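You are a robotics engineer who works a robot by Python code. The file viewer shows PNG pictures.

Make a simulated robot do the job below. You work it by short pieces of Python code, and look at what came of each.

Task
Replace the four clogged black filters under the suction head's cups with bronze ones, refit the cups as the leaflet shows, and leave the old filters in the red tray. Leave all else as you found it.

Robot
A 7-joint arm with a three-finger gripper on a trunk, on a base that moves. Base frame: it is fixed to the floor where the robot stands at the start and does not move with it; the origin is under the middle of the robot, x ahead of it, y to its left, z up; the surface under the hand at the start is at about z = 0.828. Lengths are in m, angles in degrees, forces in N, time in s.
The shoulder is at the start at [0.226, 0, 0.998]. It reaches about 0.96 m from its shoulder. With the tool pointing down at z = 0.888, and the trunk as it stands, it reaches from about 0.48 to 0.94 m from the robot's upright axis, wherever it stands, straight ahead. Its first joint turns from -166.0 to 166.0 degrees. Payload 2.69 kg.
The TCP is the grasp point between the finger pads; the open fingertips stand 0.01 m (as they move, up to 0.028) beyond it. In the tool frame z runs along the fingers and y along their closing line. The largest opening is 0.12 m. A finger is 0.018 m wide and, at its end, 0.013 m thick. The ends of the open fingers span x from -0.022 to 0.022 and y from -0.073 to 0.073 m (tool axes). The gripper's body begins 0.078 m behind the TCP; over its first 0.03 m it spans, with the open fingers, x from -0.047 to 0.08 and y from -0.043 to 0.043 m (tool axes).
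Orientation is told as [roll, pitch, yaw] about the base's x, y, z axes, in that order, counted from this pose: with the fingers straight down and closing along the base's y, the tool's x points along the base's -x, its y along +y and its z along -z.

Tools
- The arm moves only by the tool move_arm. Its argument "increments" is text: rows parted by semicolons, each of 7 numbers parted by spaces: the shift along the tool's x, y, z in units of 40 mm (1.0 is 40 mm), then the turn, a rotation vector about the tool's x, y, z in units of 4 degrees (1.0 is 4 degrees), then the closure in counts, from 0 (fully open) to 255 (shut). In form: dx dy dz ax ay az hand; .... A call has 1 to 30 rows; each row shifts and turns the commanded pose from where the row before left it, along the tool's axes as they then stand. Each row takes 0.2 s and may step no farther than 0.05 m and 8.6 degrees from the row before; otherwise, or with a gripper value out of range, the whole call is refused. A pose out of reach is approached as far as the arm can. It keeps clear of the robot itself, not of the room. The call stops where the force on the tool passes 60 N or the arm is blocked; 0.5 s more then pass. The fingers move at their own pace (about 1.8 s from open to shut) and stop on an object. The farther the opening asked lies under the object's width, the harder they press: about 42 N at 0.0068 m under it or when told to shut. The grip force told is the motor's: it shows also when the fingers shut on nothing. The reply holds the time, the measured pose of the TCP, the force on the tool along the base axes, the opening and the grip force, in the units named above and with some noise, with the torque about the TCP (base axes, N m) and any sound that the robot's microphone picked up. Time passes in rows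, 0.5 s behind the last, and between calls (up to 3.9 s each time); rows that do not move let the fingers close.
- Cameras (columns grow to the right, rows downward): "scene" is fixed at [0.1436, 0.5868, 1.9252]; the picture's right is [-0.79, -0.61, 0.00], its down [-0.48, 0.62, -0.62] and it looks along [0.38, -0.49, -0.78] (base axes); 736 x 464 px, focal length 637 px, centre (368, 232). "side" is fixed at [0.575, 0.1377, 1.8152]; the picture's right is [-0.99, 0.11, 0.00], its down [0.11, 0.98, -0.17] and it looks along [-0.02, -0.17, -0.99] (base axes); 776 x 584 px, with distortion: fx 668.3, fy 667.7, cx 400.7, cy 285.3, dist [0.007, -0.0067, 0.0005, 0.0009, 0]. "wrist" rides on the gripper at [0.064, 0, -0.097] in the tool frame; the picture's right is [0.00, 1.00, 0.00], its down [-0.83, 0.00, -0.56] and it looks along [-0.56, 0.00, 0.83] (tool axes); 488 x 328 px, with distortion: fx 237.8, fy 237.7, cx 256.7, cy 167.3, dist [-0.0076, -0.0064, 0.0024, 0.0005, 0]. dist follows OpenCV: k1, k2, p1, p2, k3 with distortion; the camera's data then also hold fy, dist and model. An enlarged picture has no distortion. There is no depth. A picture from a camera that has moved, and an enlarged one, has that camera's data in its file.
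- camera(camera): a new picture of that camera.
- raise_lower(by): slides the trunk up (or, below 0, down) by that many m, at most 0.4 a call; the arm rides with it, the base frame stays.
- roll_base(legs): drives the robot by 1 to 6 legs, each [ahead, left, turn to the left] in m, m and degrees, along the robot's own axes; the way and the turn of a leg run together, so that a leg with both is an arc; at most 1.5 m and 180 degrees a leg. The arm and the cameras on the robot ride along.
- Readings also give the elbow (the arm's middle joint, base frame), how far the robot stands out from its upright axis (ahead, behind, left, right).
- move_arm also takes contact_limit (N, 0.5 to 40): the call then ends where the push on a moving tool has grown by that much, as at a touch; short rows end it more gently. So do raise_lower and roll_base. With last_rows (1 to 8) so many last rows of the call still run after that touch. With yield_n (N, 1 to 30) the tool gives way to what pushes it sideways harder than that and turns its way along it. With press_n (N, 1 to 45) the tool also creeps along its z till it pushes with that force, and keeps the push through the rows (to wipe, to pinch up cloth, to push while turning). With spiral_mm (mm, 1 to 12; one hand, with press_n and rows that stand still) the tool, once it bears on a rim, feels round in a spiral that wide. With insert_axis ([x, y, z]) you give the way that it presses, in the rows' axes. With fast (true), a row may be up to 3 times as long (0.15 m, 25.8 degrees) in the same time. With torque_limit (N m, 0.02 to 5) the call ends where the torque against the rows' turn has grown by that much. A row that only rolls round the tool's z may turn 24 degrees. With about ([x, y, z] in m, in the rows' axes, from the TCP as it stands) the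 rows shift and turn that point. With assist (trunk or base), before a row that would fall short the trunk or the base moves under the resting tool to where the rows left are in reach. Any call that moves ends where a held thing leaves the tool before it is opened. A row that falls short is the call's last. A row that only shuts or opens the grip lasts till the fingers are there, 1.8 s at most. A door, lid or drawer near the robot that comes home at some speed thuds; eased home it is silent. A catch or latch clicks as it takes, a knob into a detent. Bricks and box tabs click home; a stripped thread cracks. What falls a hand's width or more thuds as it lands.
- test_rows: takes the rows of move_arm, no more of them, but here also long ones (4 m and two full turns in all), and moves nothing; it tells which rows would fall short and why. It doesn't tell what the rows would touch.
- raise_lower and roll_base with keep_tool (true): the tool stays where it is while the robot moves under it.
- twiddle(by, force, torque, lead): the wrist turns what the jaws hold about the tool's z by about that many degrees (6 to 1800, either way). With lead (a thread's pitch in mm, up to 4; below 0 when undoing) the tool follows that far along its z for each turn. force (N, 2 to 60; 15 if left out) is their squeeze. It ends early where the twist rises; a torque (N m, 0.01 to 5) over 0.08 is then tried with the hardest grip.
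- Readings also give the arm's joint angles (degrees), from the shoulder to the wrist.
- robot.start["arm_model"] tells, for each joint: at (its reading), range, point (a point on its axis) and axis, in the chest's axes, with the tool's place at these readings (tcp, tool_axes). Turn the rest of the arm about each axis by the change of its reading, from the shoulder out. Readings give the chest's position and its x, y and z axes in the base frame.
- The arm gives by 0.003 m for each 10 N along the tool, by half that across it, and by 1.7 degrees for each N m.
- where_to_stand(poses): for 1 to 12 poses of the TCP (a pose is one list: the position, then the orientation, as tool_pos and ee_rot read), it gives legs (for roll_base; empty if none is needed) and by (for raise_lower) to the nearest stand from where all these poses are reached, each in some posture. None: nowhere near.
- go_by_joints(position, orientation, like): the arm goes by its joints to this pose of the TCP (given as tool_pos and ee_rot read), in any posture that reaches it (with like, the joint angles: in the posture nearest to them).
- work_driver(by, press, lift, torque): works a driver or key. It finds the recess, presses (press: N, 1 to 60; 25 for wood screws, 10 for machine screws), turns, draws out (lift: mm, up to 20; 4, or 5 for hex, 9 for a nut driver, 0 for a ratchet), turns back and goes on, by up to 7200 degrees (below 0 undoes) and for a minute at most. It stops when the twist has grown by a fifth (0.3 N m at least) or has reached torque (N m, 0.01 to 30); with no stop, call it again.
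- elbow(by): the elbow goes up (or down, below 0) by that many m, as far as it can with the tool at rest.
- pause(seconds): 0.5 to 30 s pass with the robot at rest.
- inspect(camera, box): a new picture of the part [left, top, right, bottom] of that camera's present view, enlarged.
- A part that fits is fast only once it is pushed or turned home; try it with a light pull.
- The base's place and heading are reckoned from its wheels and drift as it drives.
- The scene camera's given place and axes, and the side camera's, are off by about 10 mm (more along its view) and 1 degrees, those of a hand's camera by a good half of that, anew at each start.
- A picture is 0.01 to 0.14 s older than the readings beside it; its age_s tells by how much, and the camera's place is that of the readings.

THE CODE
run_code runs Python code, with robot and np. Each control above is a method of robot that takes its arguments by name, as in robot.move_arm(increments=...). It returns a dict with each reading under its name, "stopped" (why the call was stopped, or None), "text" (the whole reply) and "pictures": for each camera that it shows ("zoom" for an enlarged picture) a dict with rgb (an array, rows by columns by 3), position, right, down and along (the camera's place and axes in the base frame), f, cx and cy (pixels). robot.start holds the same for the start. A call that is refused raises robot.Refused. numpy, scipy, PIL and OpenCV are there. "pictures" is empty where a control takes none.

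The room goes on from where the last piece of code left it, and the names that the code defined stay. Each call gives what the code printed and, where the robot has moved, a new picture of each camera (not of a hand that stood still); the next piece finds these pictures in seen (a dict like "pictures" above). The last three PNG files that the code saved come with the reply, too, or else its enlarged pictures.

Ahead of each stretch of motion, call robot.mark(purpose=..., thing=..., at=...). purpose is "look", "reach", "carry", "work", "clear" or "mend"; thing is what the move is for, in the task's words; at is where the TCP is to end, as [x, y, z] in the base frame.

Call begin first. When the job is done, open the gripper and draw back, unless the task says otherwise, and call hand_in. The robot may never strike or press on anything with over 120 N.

Request:
begin()

```text
The code runs in /workdir/runs/start0.
t: 0.0
tool_pos: [0.5492, 0.0432, 1.0671]
ee_rot: [-0.1, -0.1, 0.1]
ft_force: [-0.9, -1.4, -0.3]
ft_torque: [-0.02, 0.01, -0.04]
width: 0.12
grasp_force: 0.2
joint angles: [57.5, 111.4, -51.8, 115.1, -51.8, 111.5, -107.4]
elbow: [0.4259, -0.2601, 1.1494]
trunk travel left (down, up): [-0.575, 0.038]
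robot x, y, heading: [0.001, -0.0041, -0.0]
stands out: [0.596, 0.306, 0.306, 0.328]
chest position: [0.1264, -0.0006, 0.9976]
chest axes: [[1.0, 0.0, 0.0], [0.0, 1.0, 0.0], [0.0, 0.0, 1.0]]
at 0 s; pictures: scene, wrist, side
```

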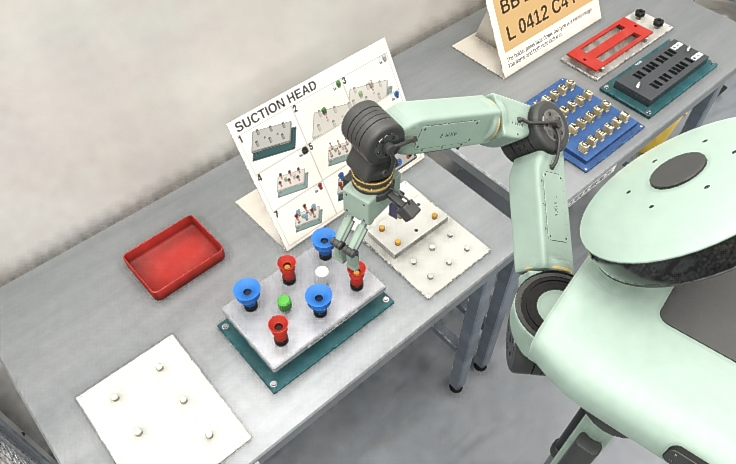

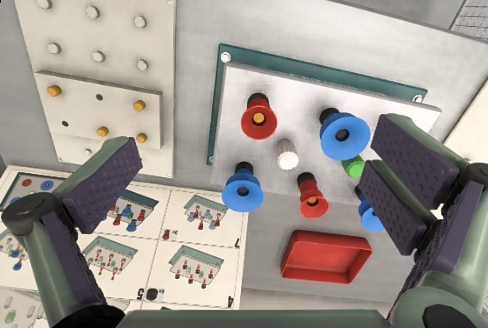

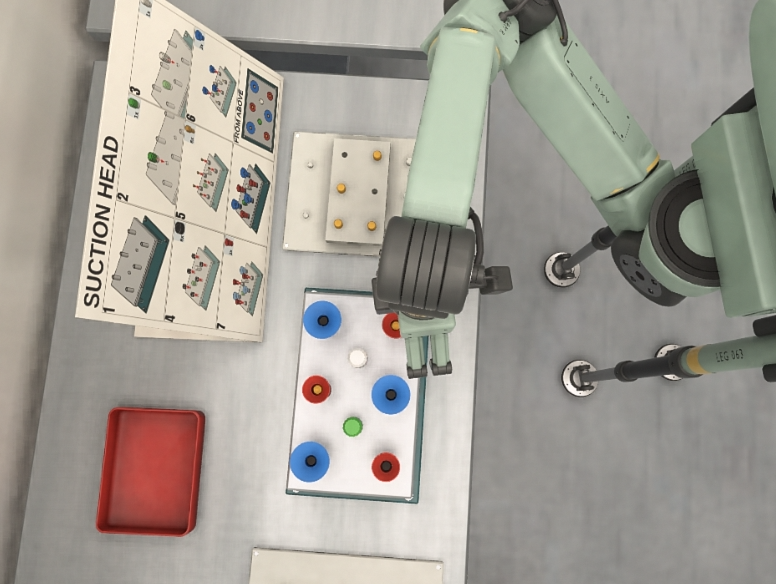

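```python
from PIL import Image
def save(p,name,rot=0,scale=1):
    im=Image.fromarray(np.asarray(p['rgb']).astype(np.uint8))
    if rot: im=im.rotate(rot,expand=True)
    if scale!=1: im=im.resize((int(im.width*scale),int(im.height*scale)),Image.LANCZOS)
    im.save(name)
print(robot.start.keys())
print(robot.start['arm_model'])
r=robot.inspect(camera='side',box=[70,0,290,345]); z=r['pictures']['zoom']; print(z['rgb'].shape, {k:v for k,v in z.items() if k!='rgb'}); save(z,'a.png',-90)
r=robot.inspect(camera='scene',box=[220,30,420,250]); save(r['pictures']['zoom'],'b.png')
r=robot.inspect(camera='scene',box=[210,210,410,400]); save(r['pictures']['zoom'],'c.png')
```

```text
dict_keys(['stopped', 'text', 't', 'tool_pos', 'ee_rot', 'ft_force', 'ft_torque', 'width', 'grasp_force', 'joint angles', 'elbow', 'trunk travel left (down, up)', 'robot x, y, heading', 'stands out', 'chest position', 'chest axes', 'pictures', 'arm_model'])
{'at': [57.51, 111.44, -51.76, 115.1, -51.8, 111.5, -107.38], 'range': [[-164.0, 164.0], [-66.0, 124.0], [-147.0, 147.0], [2.0, 147.0], [-164.0, 164.0], [-115.0, 115.0], [-172.0, 172.0]], 'point': [[0.1, 0.0, 0.1], [0.1, 0.0, 0.0], [0.154, -0.0848, 0.0395], [0.2991, -0.261, 0.1519], [0.3552, -0.1746, 0.2144], [0.4232, 0.0427, 0.3042], [0.4232, 0.0427, 0.2342]], 'axis': [[0.0, 0.0, -1.0], [-0.8435, -0.5372, 0.0], [0.5, -0.7851, 0.3655], [-0.6763, -0.0904, 0.7311], [0.2778, 0.8879, 0.3667], [-0.9544, 0.2986, 0.0], [0.0001, 0.0001, -1.0]], 'slides': [False, False, False, False, False, False, False], 'tcp': [0.4232, 0.0427, 0.0688], 'tool_axes': [[-1.0, -0.0001, -0.0001], [-0.0001, 1.0, 0.0001], [0.0001, 0.0001, -1.0]]}
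(584, 776, 3) {'position': array([0.575 , 0.1377, 1.8152]), 'right': array([-0.9935,  0.1141,  0.    ]), 'down': array([ 0.1124,  0.979 , -0.1703]), 'along': array([-0.0194, -0.1692, -0.9854]), 'f': 1129.5, 'cx': 683.3, 'cy': 482.6, 'age_s': 0.035}
at 0 s; pictures: a.png, b.png, c.png
```

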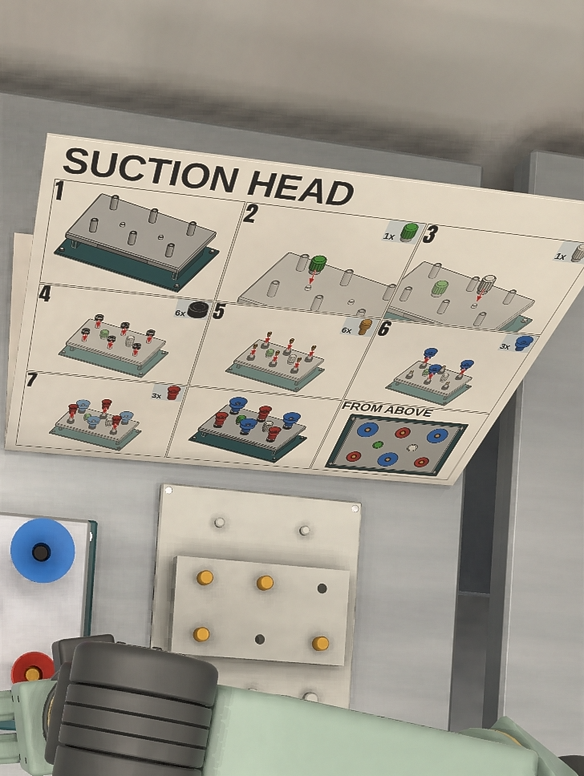

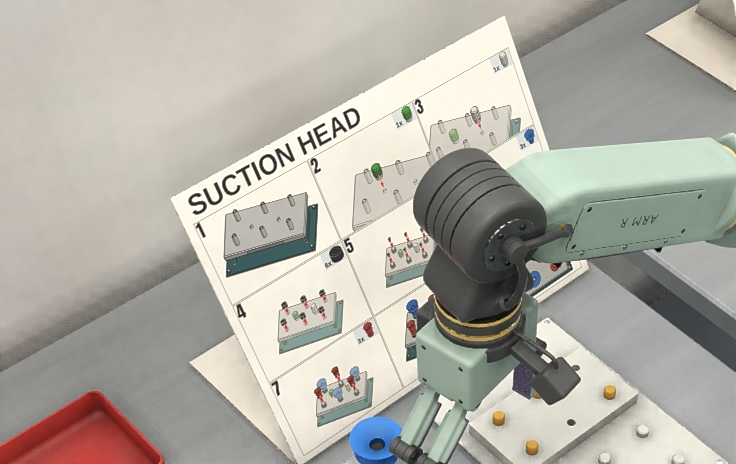

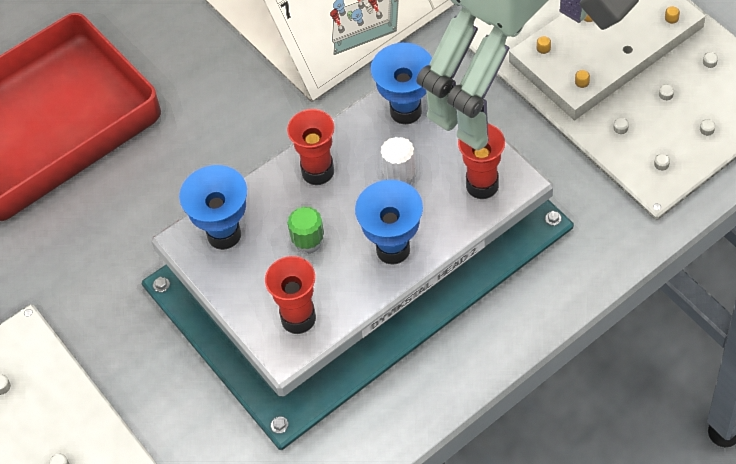

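```python
r=robot.inspect(camera='side',box=[165,140,275,250]); save(r['pictures']['zoom'],'a.png',-90,1.5)
r=robot.inspect(camera='side',box=[175,40,285,160]); save(r['pictures']['zoom'],'b.png',-90,1.5)
r=robot.inspect(camera='side',box=[165,230,275,340]); save(r['pictures']['zoom'],'c.png',-90,1.5)
```

```text
at 0 s; pictures: a.png, b.png, c.png
```

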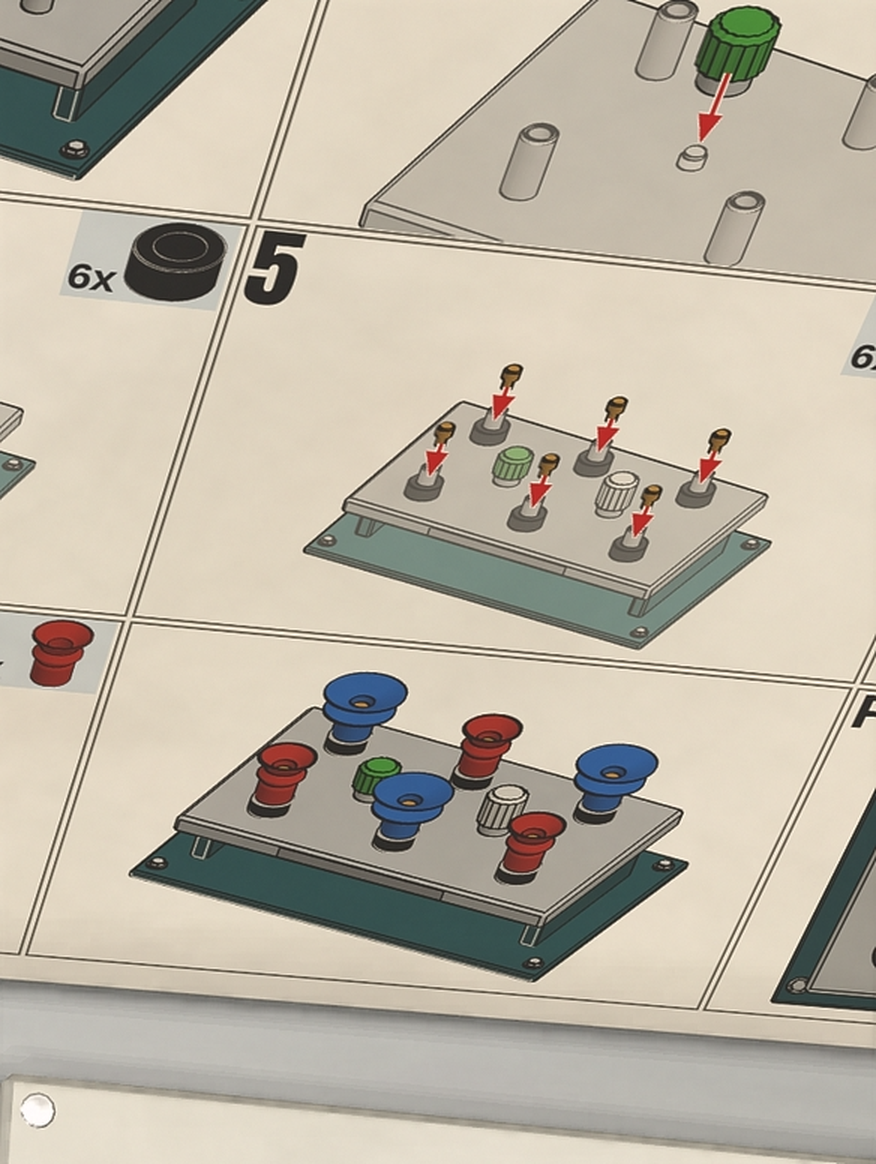

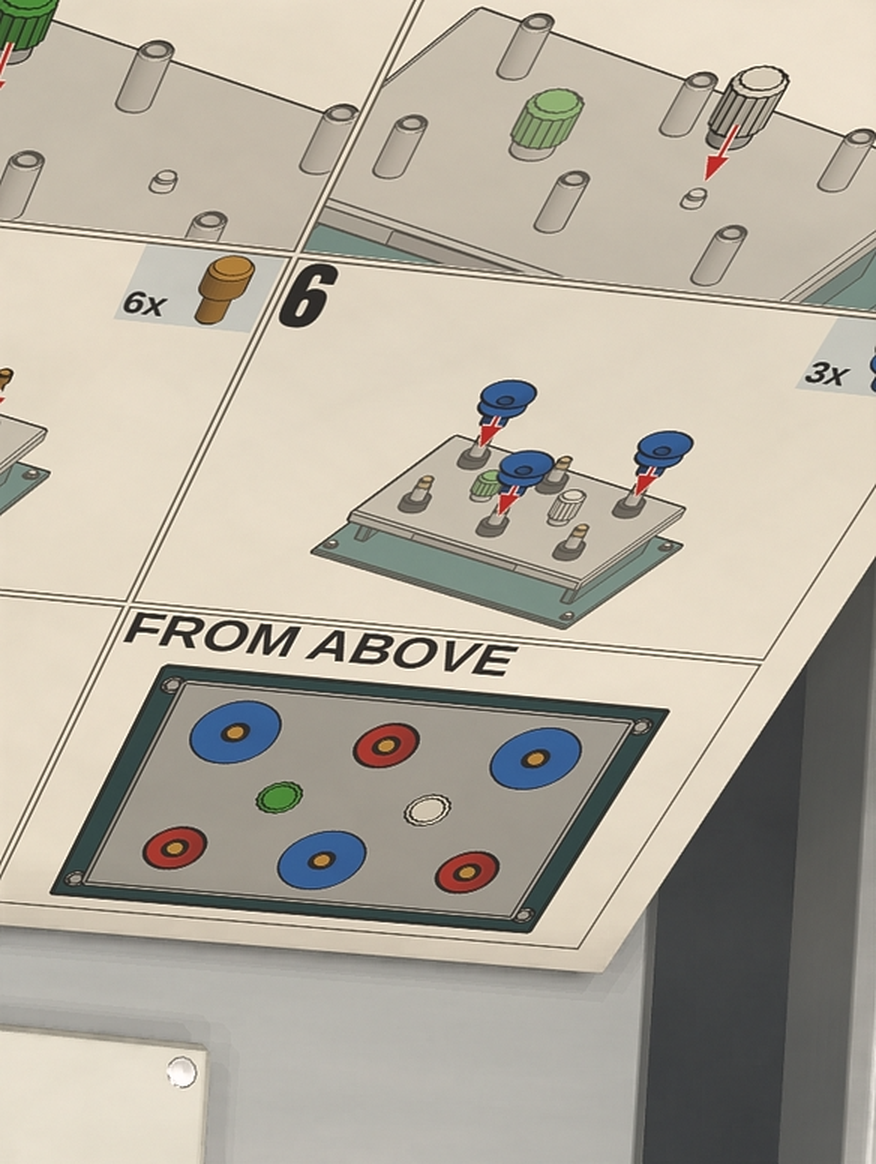

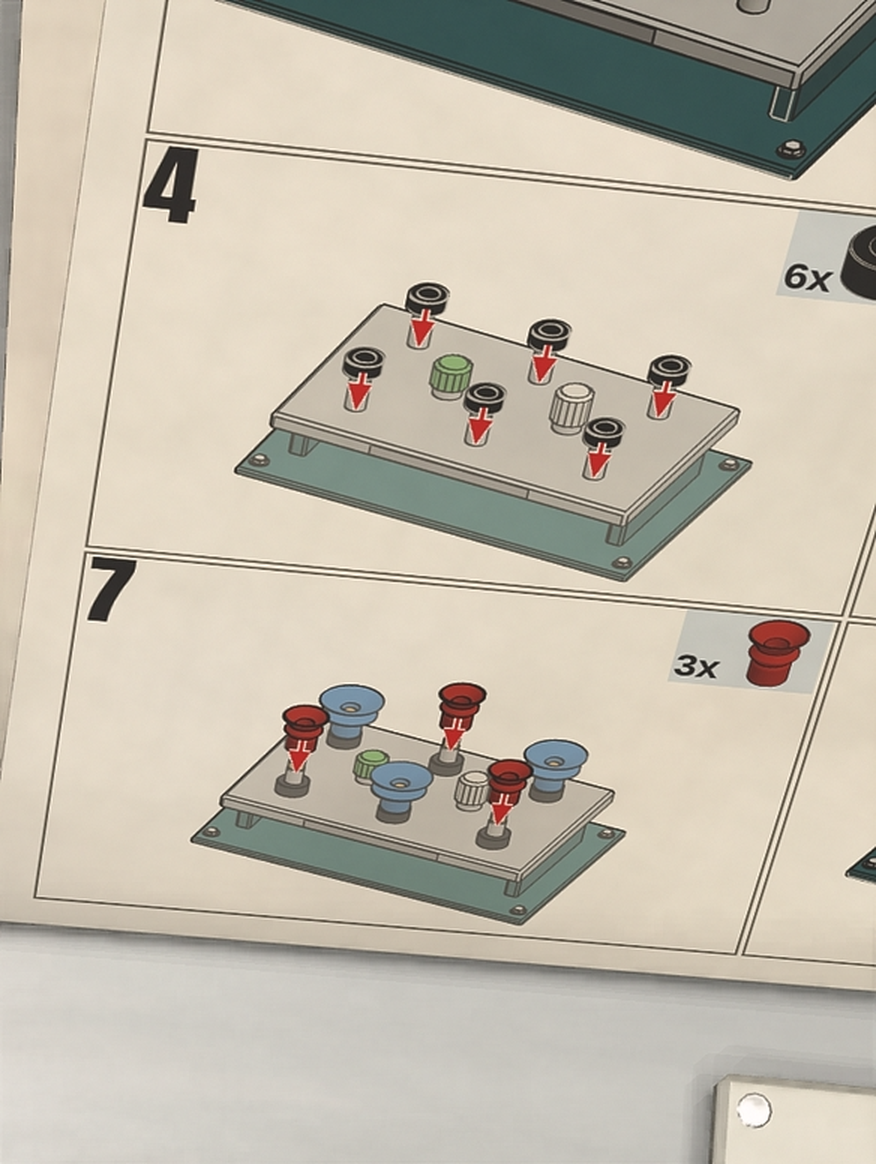

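```python
r=robot.inspect(camera='side',box=[270,280,440,510]); save(r['pictures']['zoom'],'a.png',0,1.5)
r=robot.inspect(camera='wrist',box=[200,70,400,240]); save(r['pictures']['zoom'],'b.png',0,2)
r=robot.inspect(camera='wrist',box=[10,0,200,180]); save(r['pictures']['zoom'],'c.png',0,2)
```

```text
at 0 s; pictures: a.png, b.png, c.png
```

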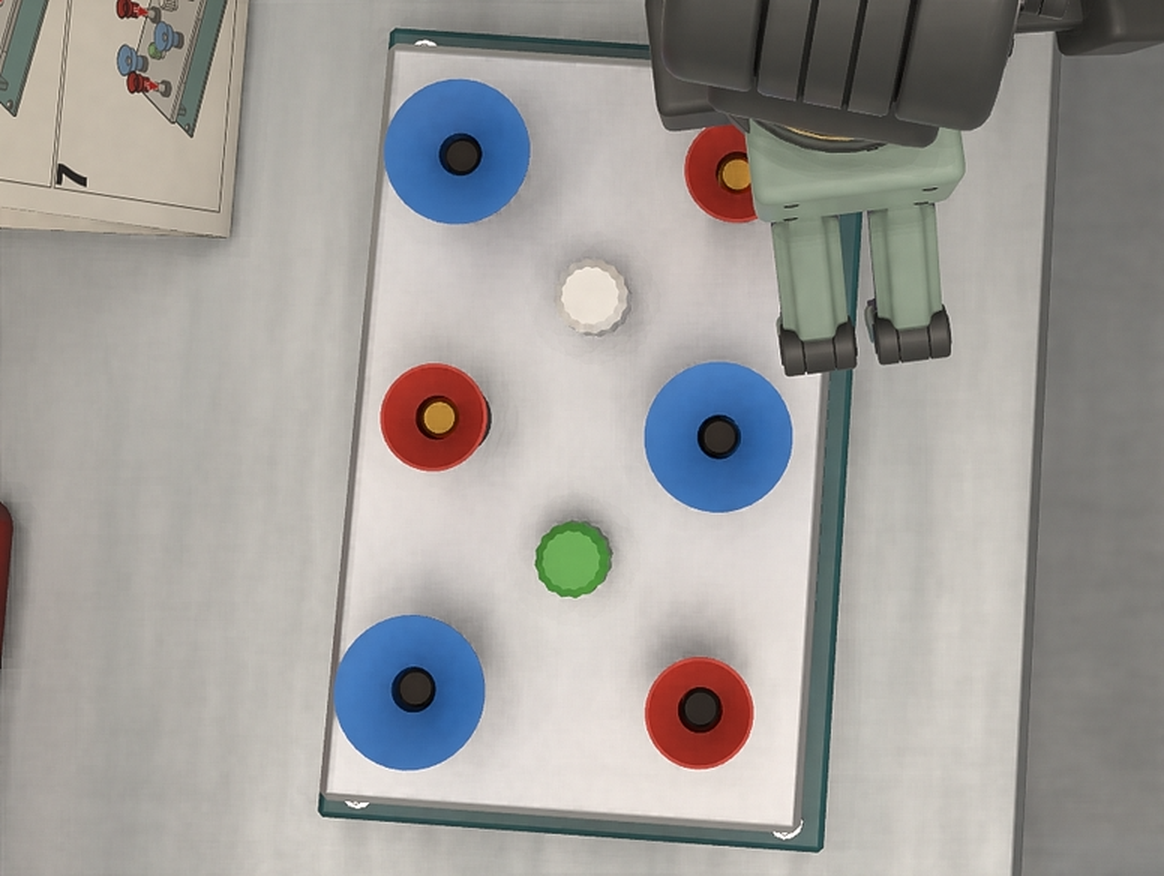

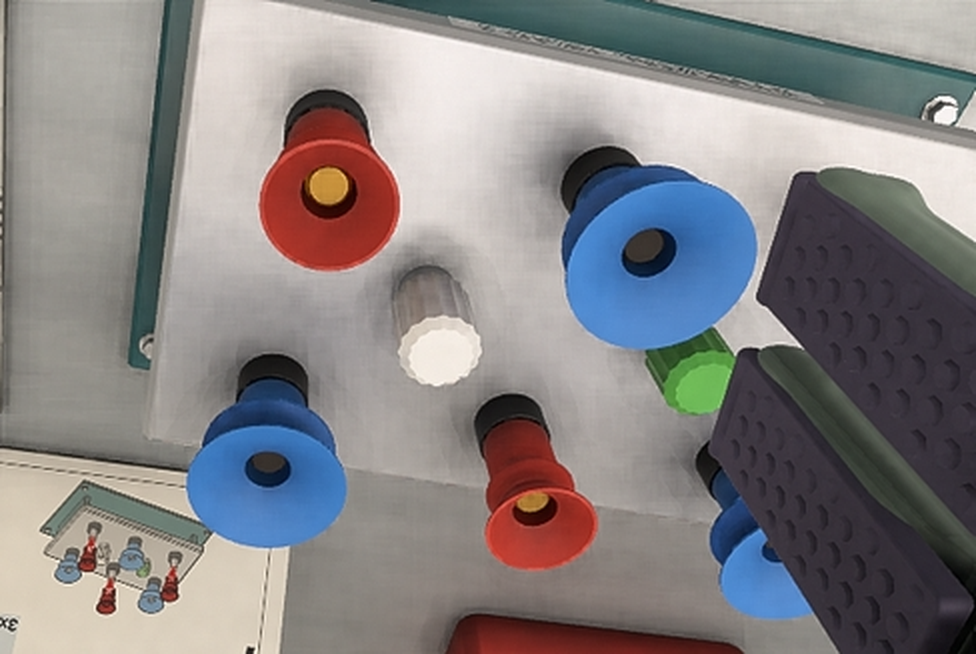

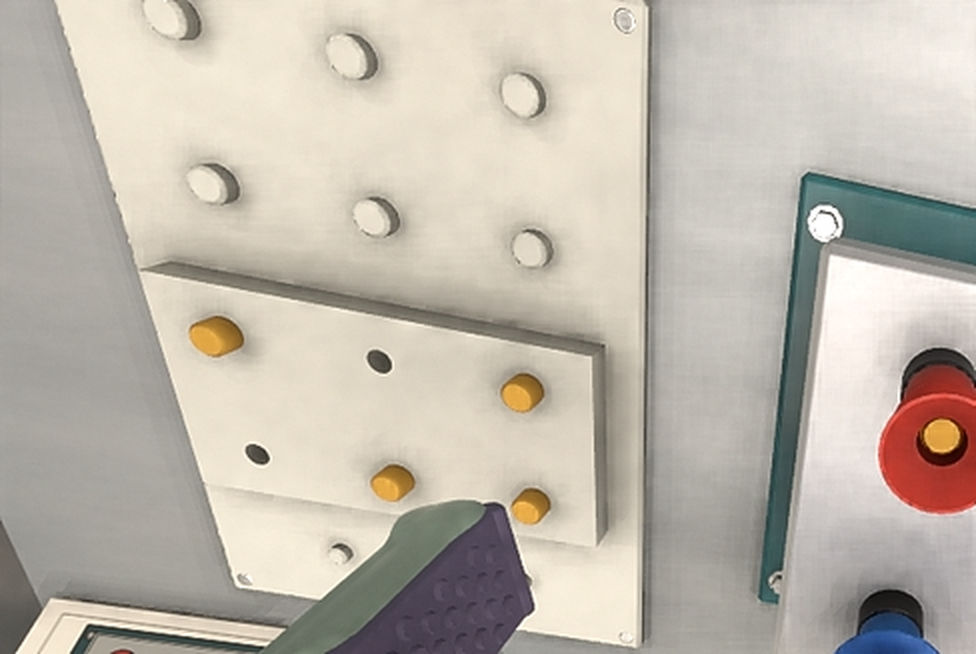

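```python
r=robot.inspect(camera='scene',box=[60,320,270,464]); save(r['pictures']['zoom'],'a.png',0,1.5)
r=robot.inspect(camera='scene',box=[225,265,345,350]); save(r['pictures']['zoom'],'b.png',0,1.7)
r=robot.inspect(camera='scene',box=[360,180,500,300]); save(r['pictures']['zoom'],'c.png',0,1.7)
print({k:v for k,v in robot.start['pictures']['wrist'].items() if k!='rgb'})
print({k:v for k,v in robot.start['pictures']['side'].items() if k!='rgb'})
print({k:v for k,v in robot.start['pictures']['scene'].items() if k!='rgb'})
```

```text
{'position': array([0.4852, 0.0416, 1.1644]), 'right': array([-6.8e-03,  1.0e+00,  3.0e-04]), 'down': array([0.8311, 0.0055, 0.5561]), 'along': array([ 0.5561,  0.0041, -0.8311]), 'f': 237.8, 'cx': 256.7, 'cy': 167.3, 'fy': 237.7, 'dist': array([-0.0076, -0.0064,  0.0024,  0.0005,  0.    ]), 'model': 'radial', 'age_s': 0.033}
{'position': array([0.575 , 0.1377, 1.8152]), 'right': array([-0.9935,  0.1141,  0.    ]), 'down': array([ 0.1124,  0.979 , -0.1703]), 'along': array([-0.0194, -0.1692, -0.9854]), 'f': 668.3, 'cx': 400.7, 'cy': 285.3, 'fy': 667.7, 'dist': array([ 0.007 , -0.0067,  0.0005,  0.0009,  0.    ]), 'model': 'radial', 'age_s': 0.035}
{'position': array([0.1436, 0.5868, 1.9252]), 'right': array([-0.7943, -0.6076,  0.    ]), 'down': array([-0.476 ,  0.6222, -0.6215]), 'along': array([ 0.3776, -0.4936, -0.7834]), 'f': 637.4, 'cx': 368.0, 'cy': 232.0, 'age_s': 0.027}
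at 0 s; pictures: a.png, b.png, c.png
```

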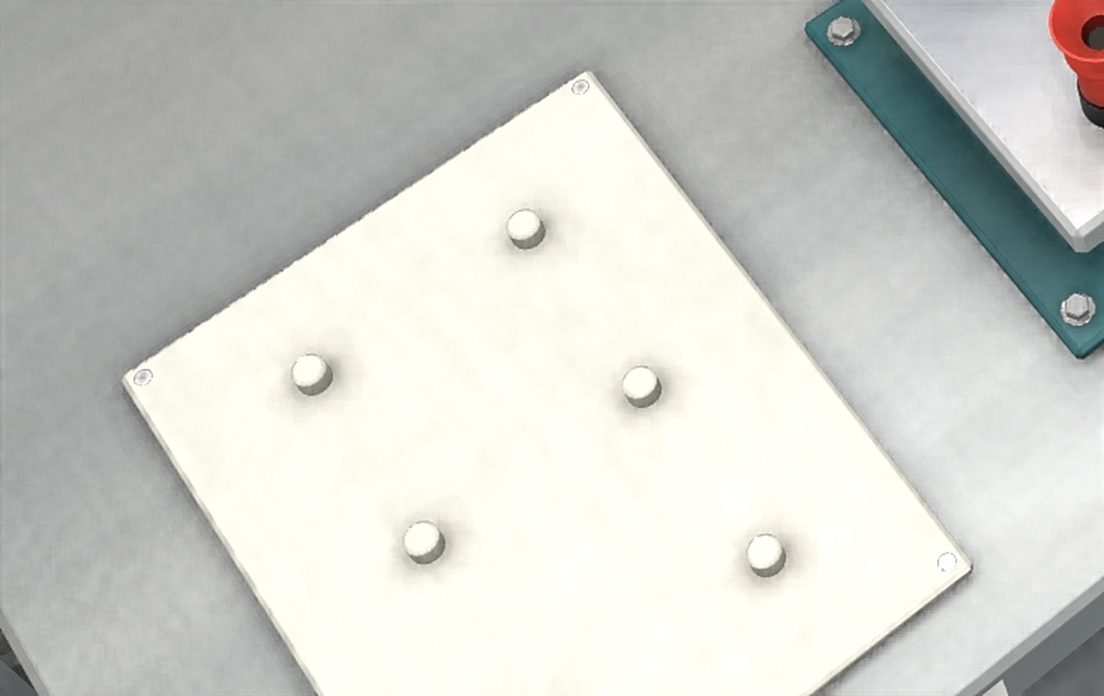

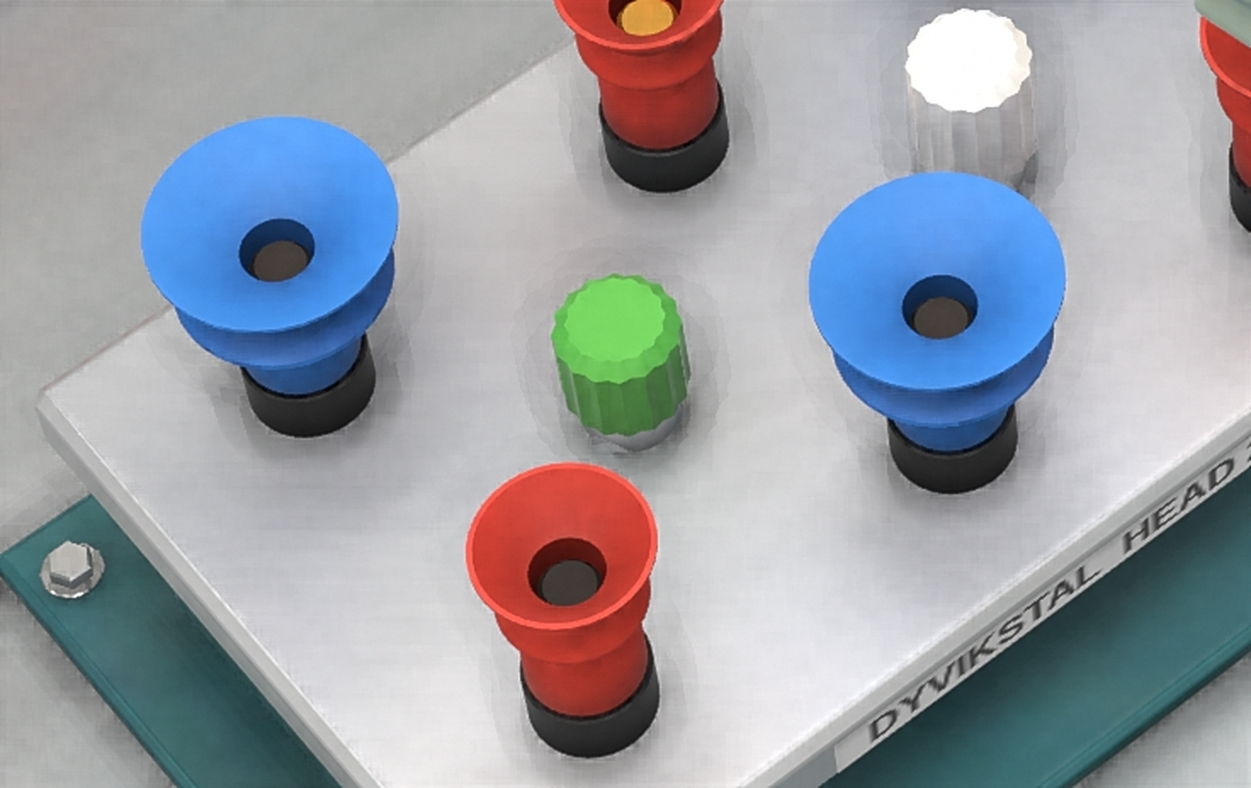

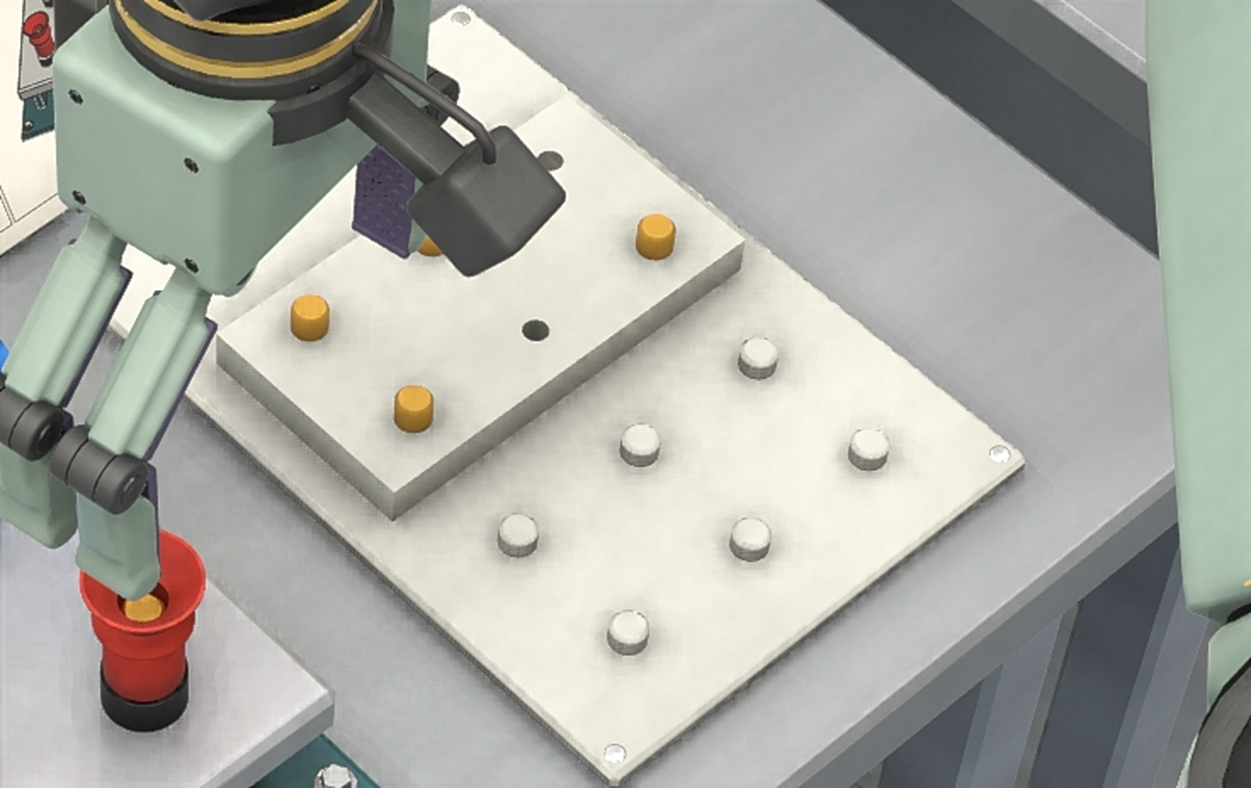

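```python
import cv2, pickle
from scipy.spatial.transform import Rotation as Rot
from scipy.optimize import least_squares
np.set_printoptions(precision=4,suppress=True,linewidth=160)
CAMS={'scene':(736,464,637.4,368,232),'side':(776,584,668.3,400.7,285.3),'wrist':(488,328,237.8,256.7,167.3)}
def zoom(cam,box):
    r=robot.inspect(camera=cam,box=[float(b) for b in box]); z=dict(r['pictures']['zoom']); z['cam']=cam
    return z
def mosaic(cam,box,s=6.0):
    W,H,f0,cx0,cy0=CAMS[cam]
    l,t,rr,b=box
    f=f0*s; cx=(cx0-l)*s; cy=(cy0-t)*s
    w=int((rr-l)*s); h=int((b-t)*s)
    acc=np.zeros((h,w,3),np.float32); wt=np.zeros((h,w),np.float32)
    tw,th=W/s,H/s
    nx=max(1,int(np.ceil((rr-l-tw)/(tw*0.88)))+1); ny=max(1,int(np.ceil((b-t-th)/(th*0.88)))+1)
    xs=np.linspace(l,rr-tw,nx) if nx>1 else [(l+rr-tw)/2]; ys=np.linspace(t,b-th,ny) if ny>1 else [(t+b-th)/2]
    for x in xs:
        for y in ys:
            x=min(max(x,0),W-tw); y=min(max(y,0),H-th)
            z=zoom(cam,[x,y,x+tw,y+th])
            k=f/z['f']; M=np.array([[k,0,cx-k*z['cx']],[0,k,cy-k*z['cy']]])
            im=np.asarray(z['rgb']).astype(np.float32)
            hh,ww=im.shape[:2]
            m=np.minimum(np.minimum(np.arange(ww)+1,ww-np.arange(ww))[None,:],np.minimum(np.arange(hh)+1,hh-np.arange(hh))[:,None]).astype(np.float32)
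            m=np.minimum(m,30)
            mi=cv2.warpAffine(m,M,(w,h)); ii=cv2.warpAffine(im,M,(w,h),flags=cv2.INTER_CUBIC,borderMode=cv2.BORDER_REPLICATE)
            acc+=ii*mi[...,None]; wt+=mi
    out=dict(z); out.update(rgb=np.clip(acc/np.maximum(wt,1e-6)[...,None],0,255).astype(np.uint8),f=f,cx=cx,cy=cy)
    return out
M0={}
M0['side']=mosaic('side',[270,120,445,584])
M0['scene']=mosaic('scene',[70,180,500,464])
M0['wrist']=mosaic('wrist',[10,0,440,290],4)
save(M0['side'],'a.png',0,0.5); save(M0['scene'],'b.png',0,0.6); save(M0['wrist'],'c.png',0,1)
for k in M0: print(k,M0[k]['rgb'].shape,M0[k]['f'],M0[k]['cx'],M0[k]['cy'],M0[k]['position'],M0[k]['along'])
```

```text
side (2784, 1050, 3) 4009.7999999999997 784.1999999999999 991.8000000000001 [0.575  0.1377 1.8152] [-0.0194 -0.1692 -0.9854]
scene (1704, 2580, 3) 3824.3999999999996 1788.0 312.0 [0.1436 0.5868 1.9252] [ 0.3776 -0.4936 -0.7834]
wrist (1160, 1720, 3) 951.2 986.8 669.2 [0.4852 0.0416 1.1644] [ 0.5561  0.0041 -0.8311]
at 0 s; pictures: a.png, b.png, c.png
```

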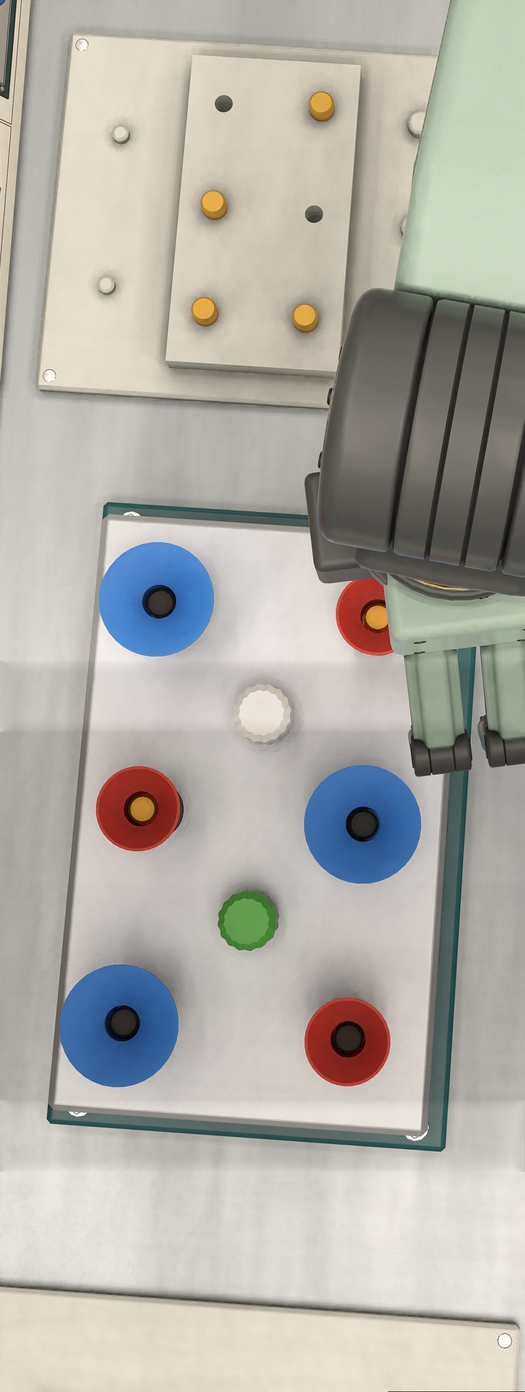

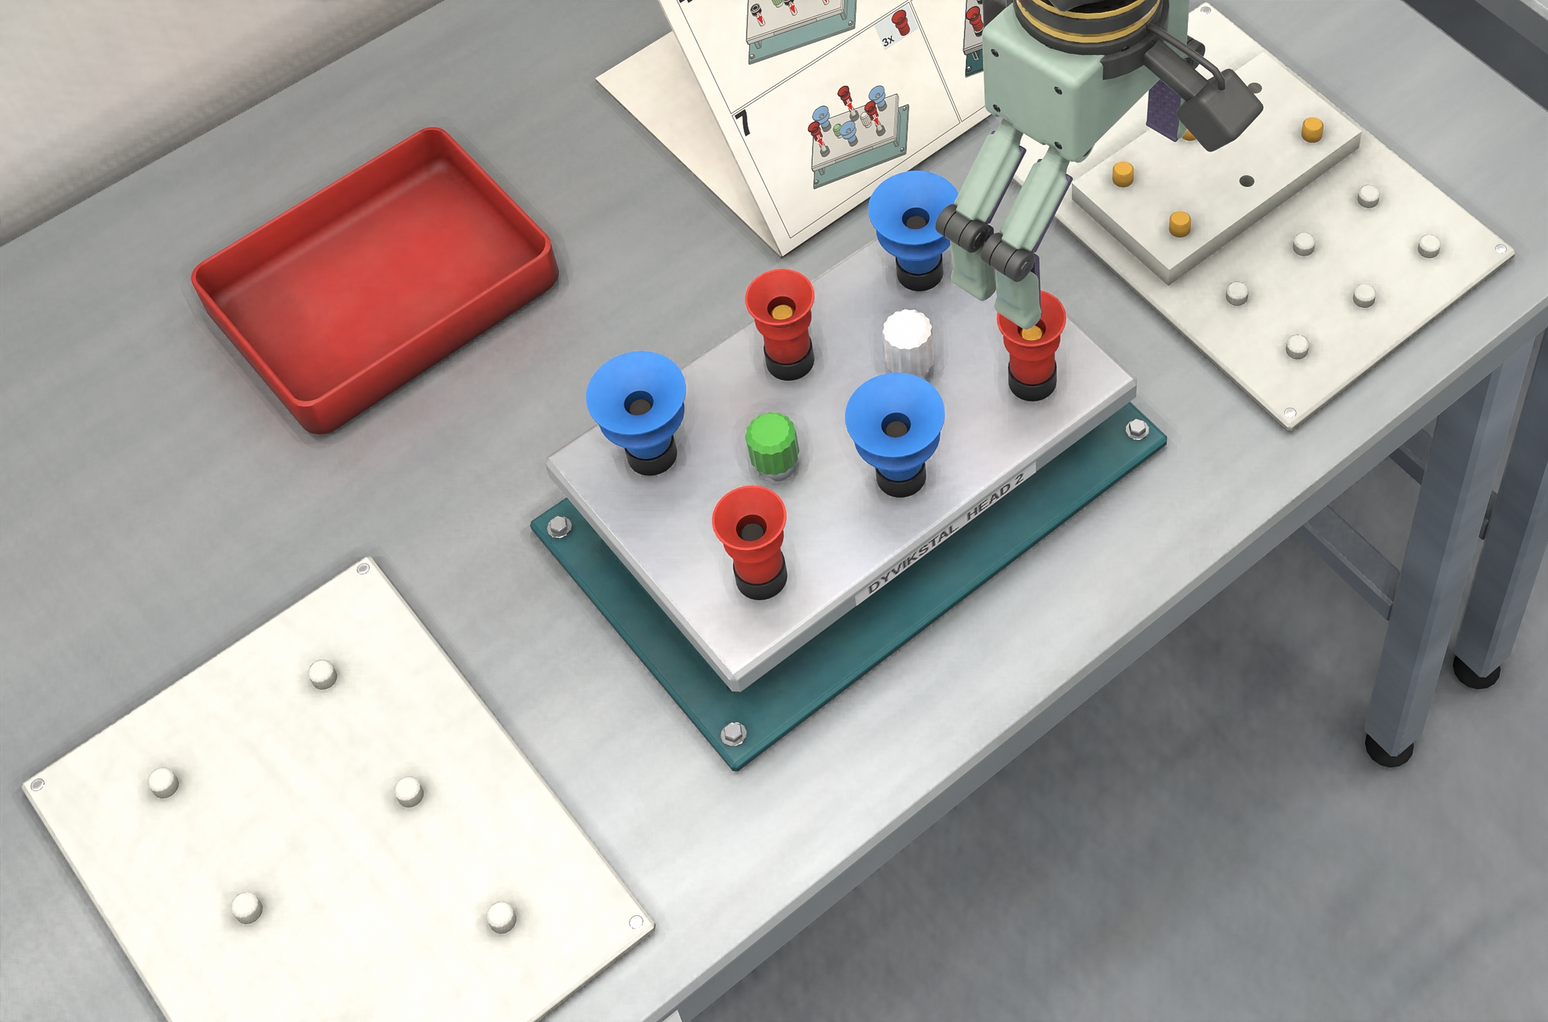

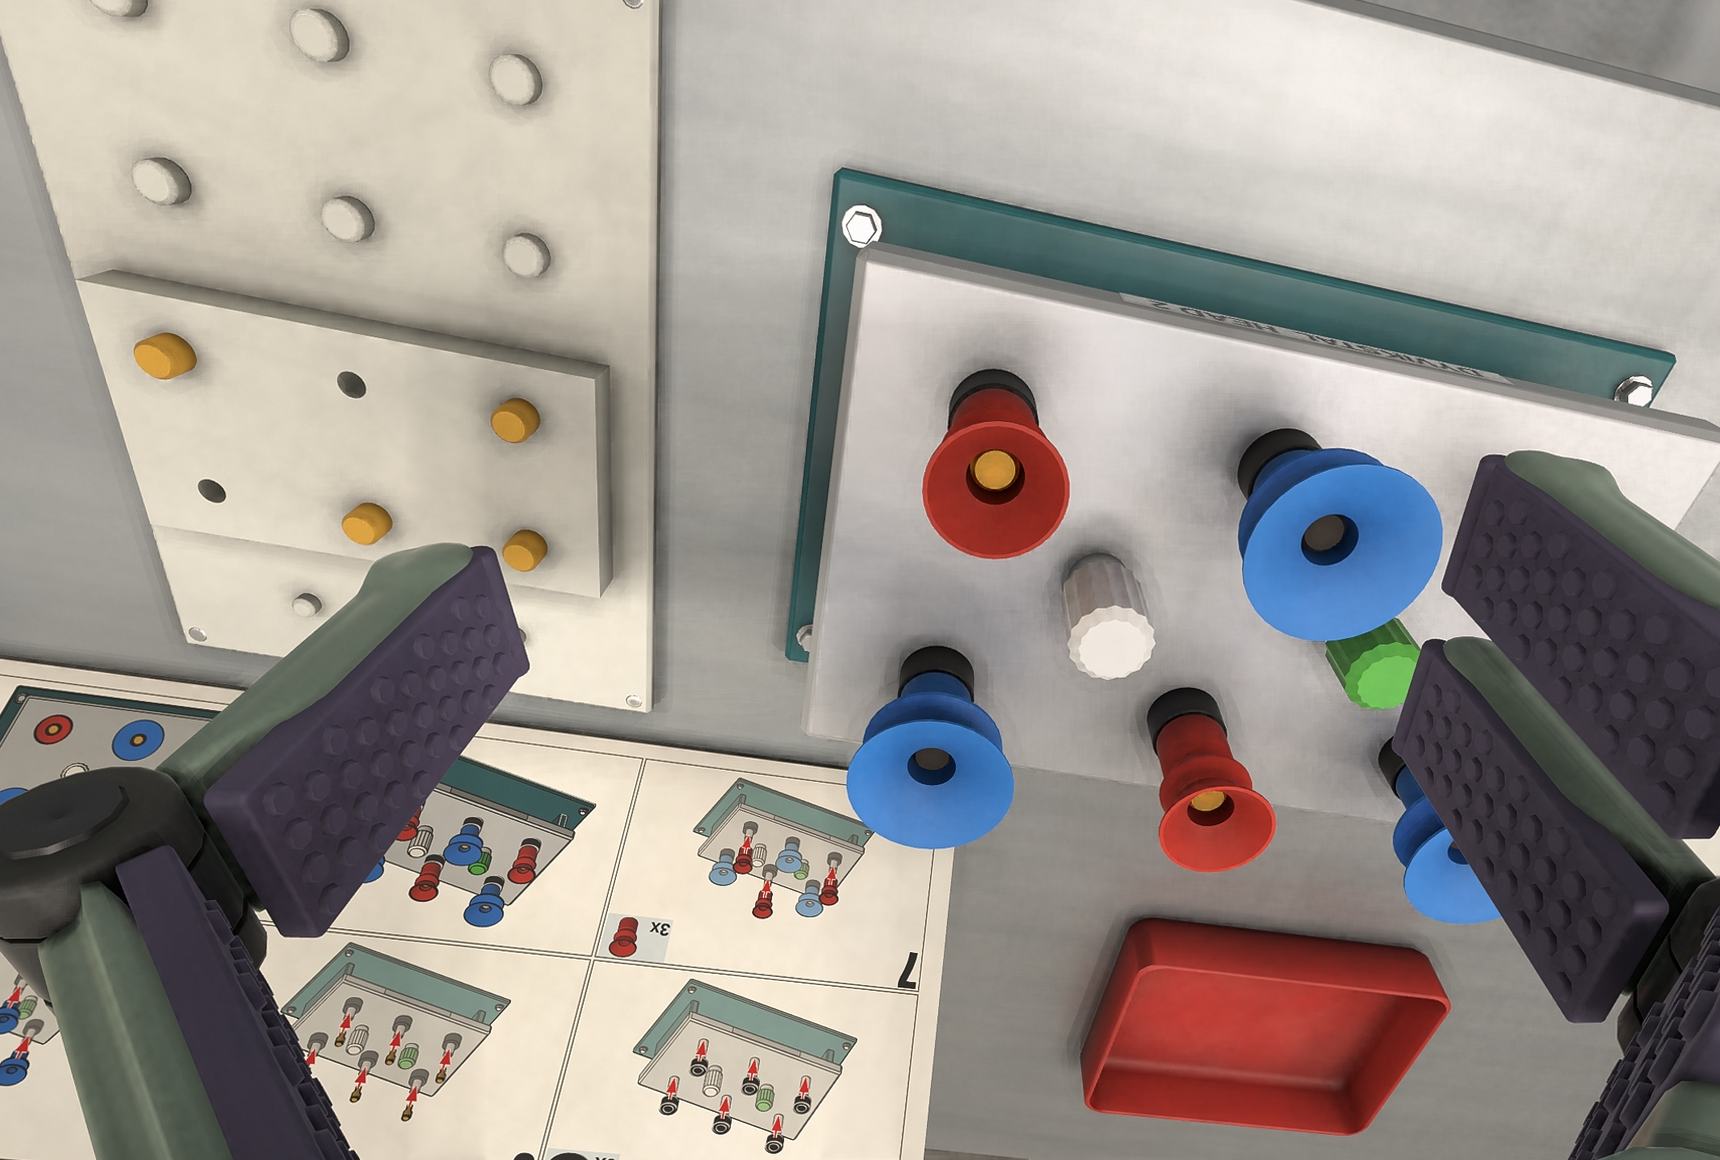

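```python
obs0={'side':(2.0,{'FRs':(82,45),'FLs':(49.5,375.5),'spA':(120.5,133),'H1':(223.5,103.5),'H2':(314,214),'N3':(321.5,103),'F2':(213,202),'F1':(203.5,309),'N1':(305,316),
 'BR':(156.5,599),'RM':(138,808.5),'BL':(119,1025.5),'BM':(362.5,824),'RL':(347,1041.5),'W':(262.5,713),'G':(247.5,920.5),'Ls':(504.5,1340.5),'fRR':(377,617),'fRM':(142,808)}),
 'scene':(1/0.6,{'FRs':(1205.5,9),'H1':(1254,88),'H2':(1246.5,181),'N3':(1312.5,124.5),'F1':(1123,169.5),'N1':(1180,219),'BR':(914,209),'RM':(779.5,297),'BL':(636.5,391.5),'RR':(1031,318),'BM':(895,414),'RL':(749,516.5),
 'W':(907,330),'G':(771,430),'Ls':(636,922),'bNR':(1137,427),'bNL':(733.5,732),'NLs':(1290,413),'p1':(1368.5,194),'p2':(1303.5,241.5),'p3':(1237,291),'p5':(1364.5,293.5),'p6':(1297.5,344),'fRR':(1031.5,335),'fRM':(782.5,314)}),
 'wrist':(1.0,{'FRs':(197,634),'FLs':(633.5,701),'NLs':(633,0),'H1':(212,491),'H2':(351.5,385),'N3':(155,355),'F2':(361,526),'F1':(522,554),'N1':(512,422),'BR':(930.5,784),'RM':(1217,828.5),'RR':(996,489),'BM':(1342,552),
 'W':(1112,643),'G':(1383,678),'bNR':(861,227),'bNL':(1636,391),'p1':(154,181),'p2':(342,218),'p3':(523,256),'p5':(312,33),'p6':(512,78),'spA':(303,606),'fRR':(994,470),'fRM':(1208,795)})}
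def Rc(p): 
    R=np.array([p['right'],p['down'],p['along']],float).T
    U,_,Vt=np.linalg.svd(R); return U@Vt
def campose(p,d):
    R=Rc(p); return np.array(p['position'],float)+R@d[:3], R@Rot.from_rotvec(d[3:]).as_matrix()
def proj(p,d,X):
    C,R=campose(p,d); q=(np.atleast_2d(X)-C)@R
    return np.c_[p['f']*q[:,0]/q[:,2]+p['cx'],p['f']*q[:,1]/q[:,2]+p['cy']]
def ray(p,d,uv):
    C,R=campose(p,d); v=R@np.array([(uv[0]-p['cx'])/p['f'],(uv[1]-p['cy'])/p['f'],1]); return C,v/np.linalg.norm(v)
def atz(p,d,uv,z):
    C,v=ray(p,d,uv); return C+v*(z-C[2])/v[2]
names=sorted({n for c in obs0 for n in obs0[c][1]})
cams=['side','scene','wrist']
X0=[]
for n in names:
    c=[c for c in cams if n in obs0[c][1]][0]
    X0.append(atz(M0[c],np.zeros(6),np.array(obs0[c][1][n])*obs0[c][0],0.85))
def res(x):
    D={c:x[6*i:6*i+6] for i,c in enumerate(cams)}; X=x[18:].reshape(-1,3); out=[]
    for c in cams:
        s,o=obs0[c]
        for n,uv in o.items():
            out+=list((proj(M0[c],D[c],X[names.index(n)])[0]-np.array(uv)*s)/2.0)
        k=0.55 if c=='wrist' else 1
        out+=list(D[c][:3]/(0.007*k))+list(D[c][3:]/(np.radians(0.7)*k))
    P=dict(zip(names,X))
    for grp in (['FRs','FLs','NLs','Ls'],['BR','BL','BM'],['RM','RR','RL'],['N1','N3','F1','F2'],['p1','p2','p3','p5','p6'],['bNR','bNL'],['H1','H2']):
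        zz=np.array([P[g][2] for g in grp]); out+=list((zz-zz.mean())/0.0005)
    return np.array(out)
s=least_squares(res,np.r_[np.zeros(18),np.ravel(X0)],x_scale=0.001)
D={c:s.x[6*i:6*i+6] for i,c in enumerate(cams)}; P=dict(zip(names,s.x[18:].reshape(-1,3)))
print(s.cost,np.abs(s.fun).max())
for c in cams: print(c,D[c][:3]*1000,np.degrees(D[c][3:]))
for n in names: print(n,P[n])
```

```text
14.994372071908586 1.3201624461305528
side [-0.4508  5.62   -2.5734] [-0.1018 -0.3625  0.647 ]
scene [ 0.5699 -2.404   1.6777] [-0.0324  0.2189 -0.5149]
wrist [-0.9678 -0.9183  0.0252] [0.2093 0.4466 0.2254]
BL [0.7076 0.2056 0.9434]
BM [0.5949 0.135  0.9434]
BR [0.6728 0.0272 0.9431]
F1 [ 0.6451 -0.1279  0.8455]
F2 [ 0.6342 -0.1827  0.8455]
FLs [ 0.7289 -0.1102  0.8206]
FRs [ 0.6949 -0.2853  0.8206]
G [0.6512 0.1696 0.9171]
H1 [ 0.6238 -0.237   0.8373]
H2 [ 0.5847 -0.1727  0.8374]
Ls [0.5606 0.38   0.8204]
N1 [ 0.5952 -0.118   0.8456]
N3 [ 0.5737 -0.2279  0.8456]
NLs [ 0.4756 -0.0607  0.8204]
RL [0.6126 0.224  0.9438]
RM [0.6902 0.1164 0.9437]
RR [0.5774 0.0457 0.9437]
W [0.6337 0.0812 0.9241]
bNL [0.5891 0.2787 0.8249]
bNR [0.5362 0.0029 0.8249]
fRM [0.6904 0.1162 0.928 ]
fRR [0.578  0.0454 0.9281]
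p1 [ 0.5238 -0.217   0.8284]
p2 [ 0.5343 -0.1623  0.8284]
p3 [ 0.5451 -0.1076  0.8283]
p5 [ 0.4848 -0.1529  0.8283]
p6 [ 0.4956 -0.0981  0.8284]
spA [ 0.6791 -0.2328  0.825 ]
at 0 s; pictures: none, as the robot has not moved
```

```python
def rectify(p,d,c,half=0.04,zr=(0.87,0.97),res=0.0001):
    # view resampled on the vertical plane through c that faces the camera
    C,R=campose(p,d); h=np.array(c[:2])-C[:2]; h/=np.linalg.norm(h); u=np.array([h[1],-h[0],0])
    us=np.arange(-half,half,res); zs=np.arange(zr[1],zr[0],-res)
    U,Z=np.meshgrid(us,zs); X=np.array([c[0],c[1],0])+U[...,None]*u+Z[...,None]*np.array([0,0,1])
    uv=proj(p,d,X.reshape(-1,3)).reshape(*U.shape,2).astype(np.float32)
    im=cv2.remap(np.asarray(p['rgb']),uv[...,0],uv[...,1],cv2.INTER_CUBIC)
    im=np.ascontiguousarray(im)
    for z in np.arange(np.ceil(zr[0]*100)/100,zr[1],0.005):
        y=int(round((zr[1]-z)/res)); cv2.line(im,(0,y),(len(us),y),(255,255,0),1); cv2.putText(im,'%.3f'%z,(0,y-2),0,0.5,(0,0,0),1)
    for x in np.arange(-0.03,0.031,0.005):
        xx=int(round((x+half)/res)); cv2.line(im,(xx,0),(xx,len(zs)),(255,255,0),1); cv2.putText(im,'%d'%round(x*1000),(xx+2,14),0,0.5,(0,0,0),1)
    return im
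a=rectify(M0['scene'],D['scene'],P['RL'],zr=(0.865,0.985)); b=rectify(M0['scene'],D['scene'],P['BL'],zr=(0.865,0.985))
Image.fromarray(np.hstack([a,b])).save('a.png')
a=rectify(M0['wrist'],D['wrist'],P['RM'],zr=(0.865,0.985)); b=rectify(M0['wrist'],D['wrist'],P['BR'],zr=(0.865,0.985))
Image.fromarray(np.hstack([a,b])).save('b.png')
r=robot.inspect(camera='side',box=[222,232,240,258]); a=Image.fromarray(r['pictures']['zoom']['rgb']).rotate(-90,expand=True)
r=robot.inspect(camera='side',box=[182,116,200,142]); b=Image.fromarray(r['pictures']['zoom']['rgb']).rotate(-90,expand=True)
r=robot.inspect(camera='side',box=[190,24,208,50]); c=Image.fromarray(r['pictures']['zoom']['rgb']).rotate(-90,expand=True)
Image.fromarray(np.hstack([np.array(a),np.array(b),np.array(c)])).save('c.png')
```

```text
at 0 s; pictures: a.png, b.png, c.png
```

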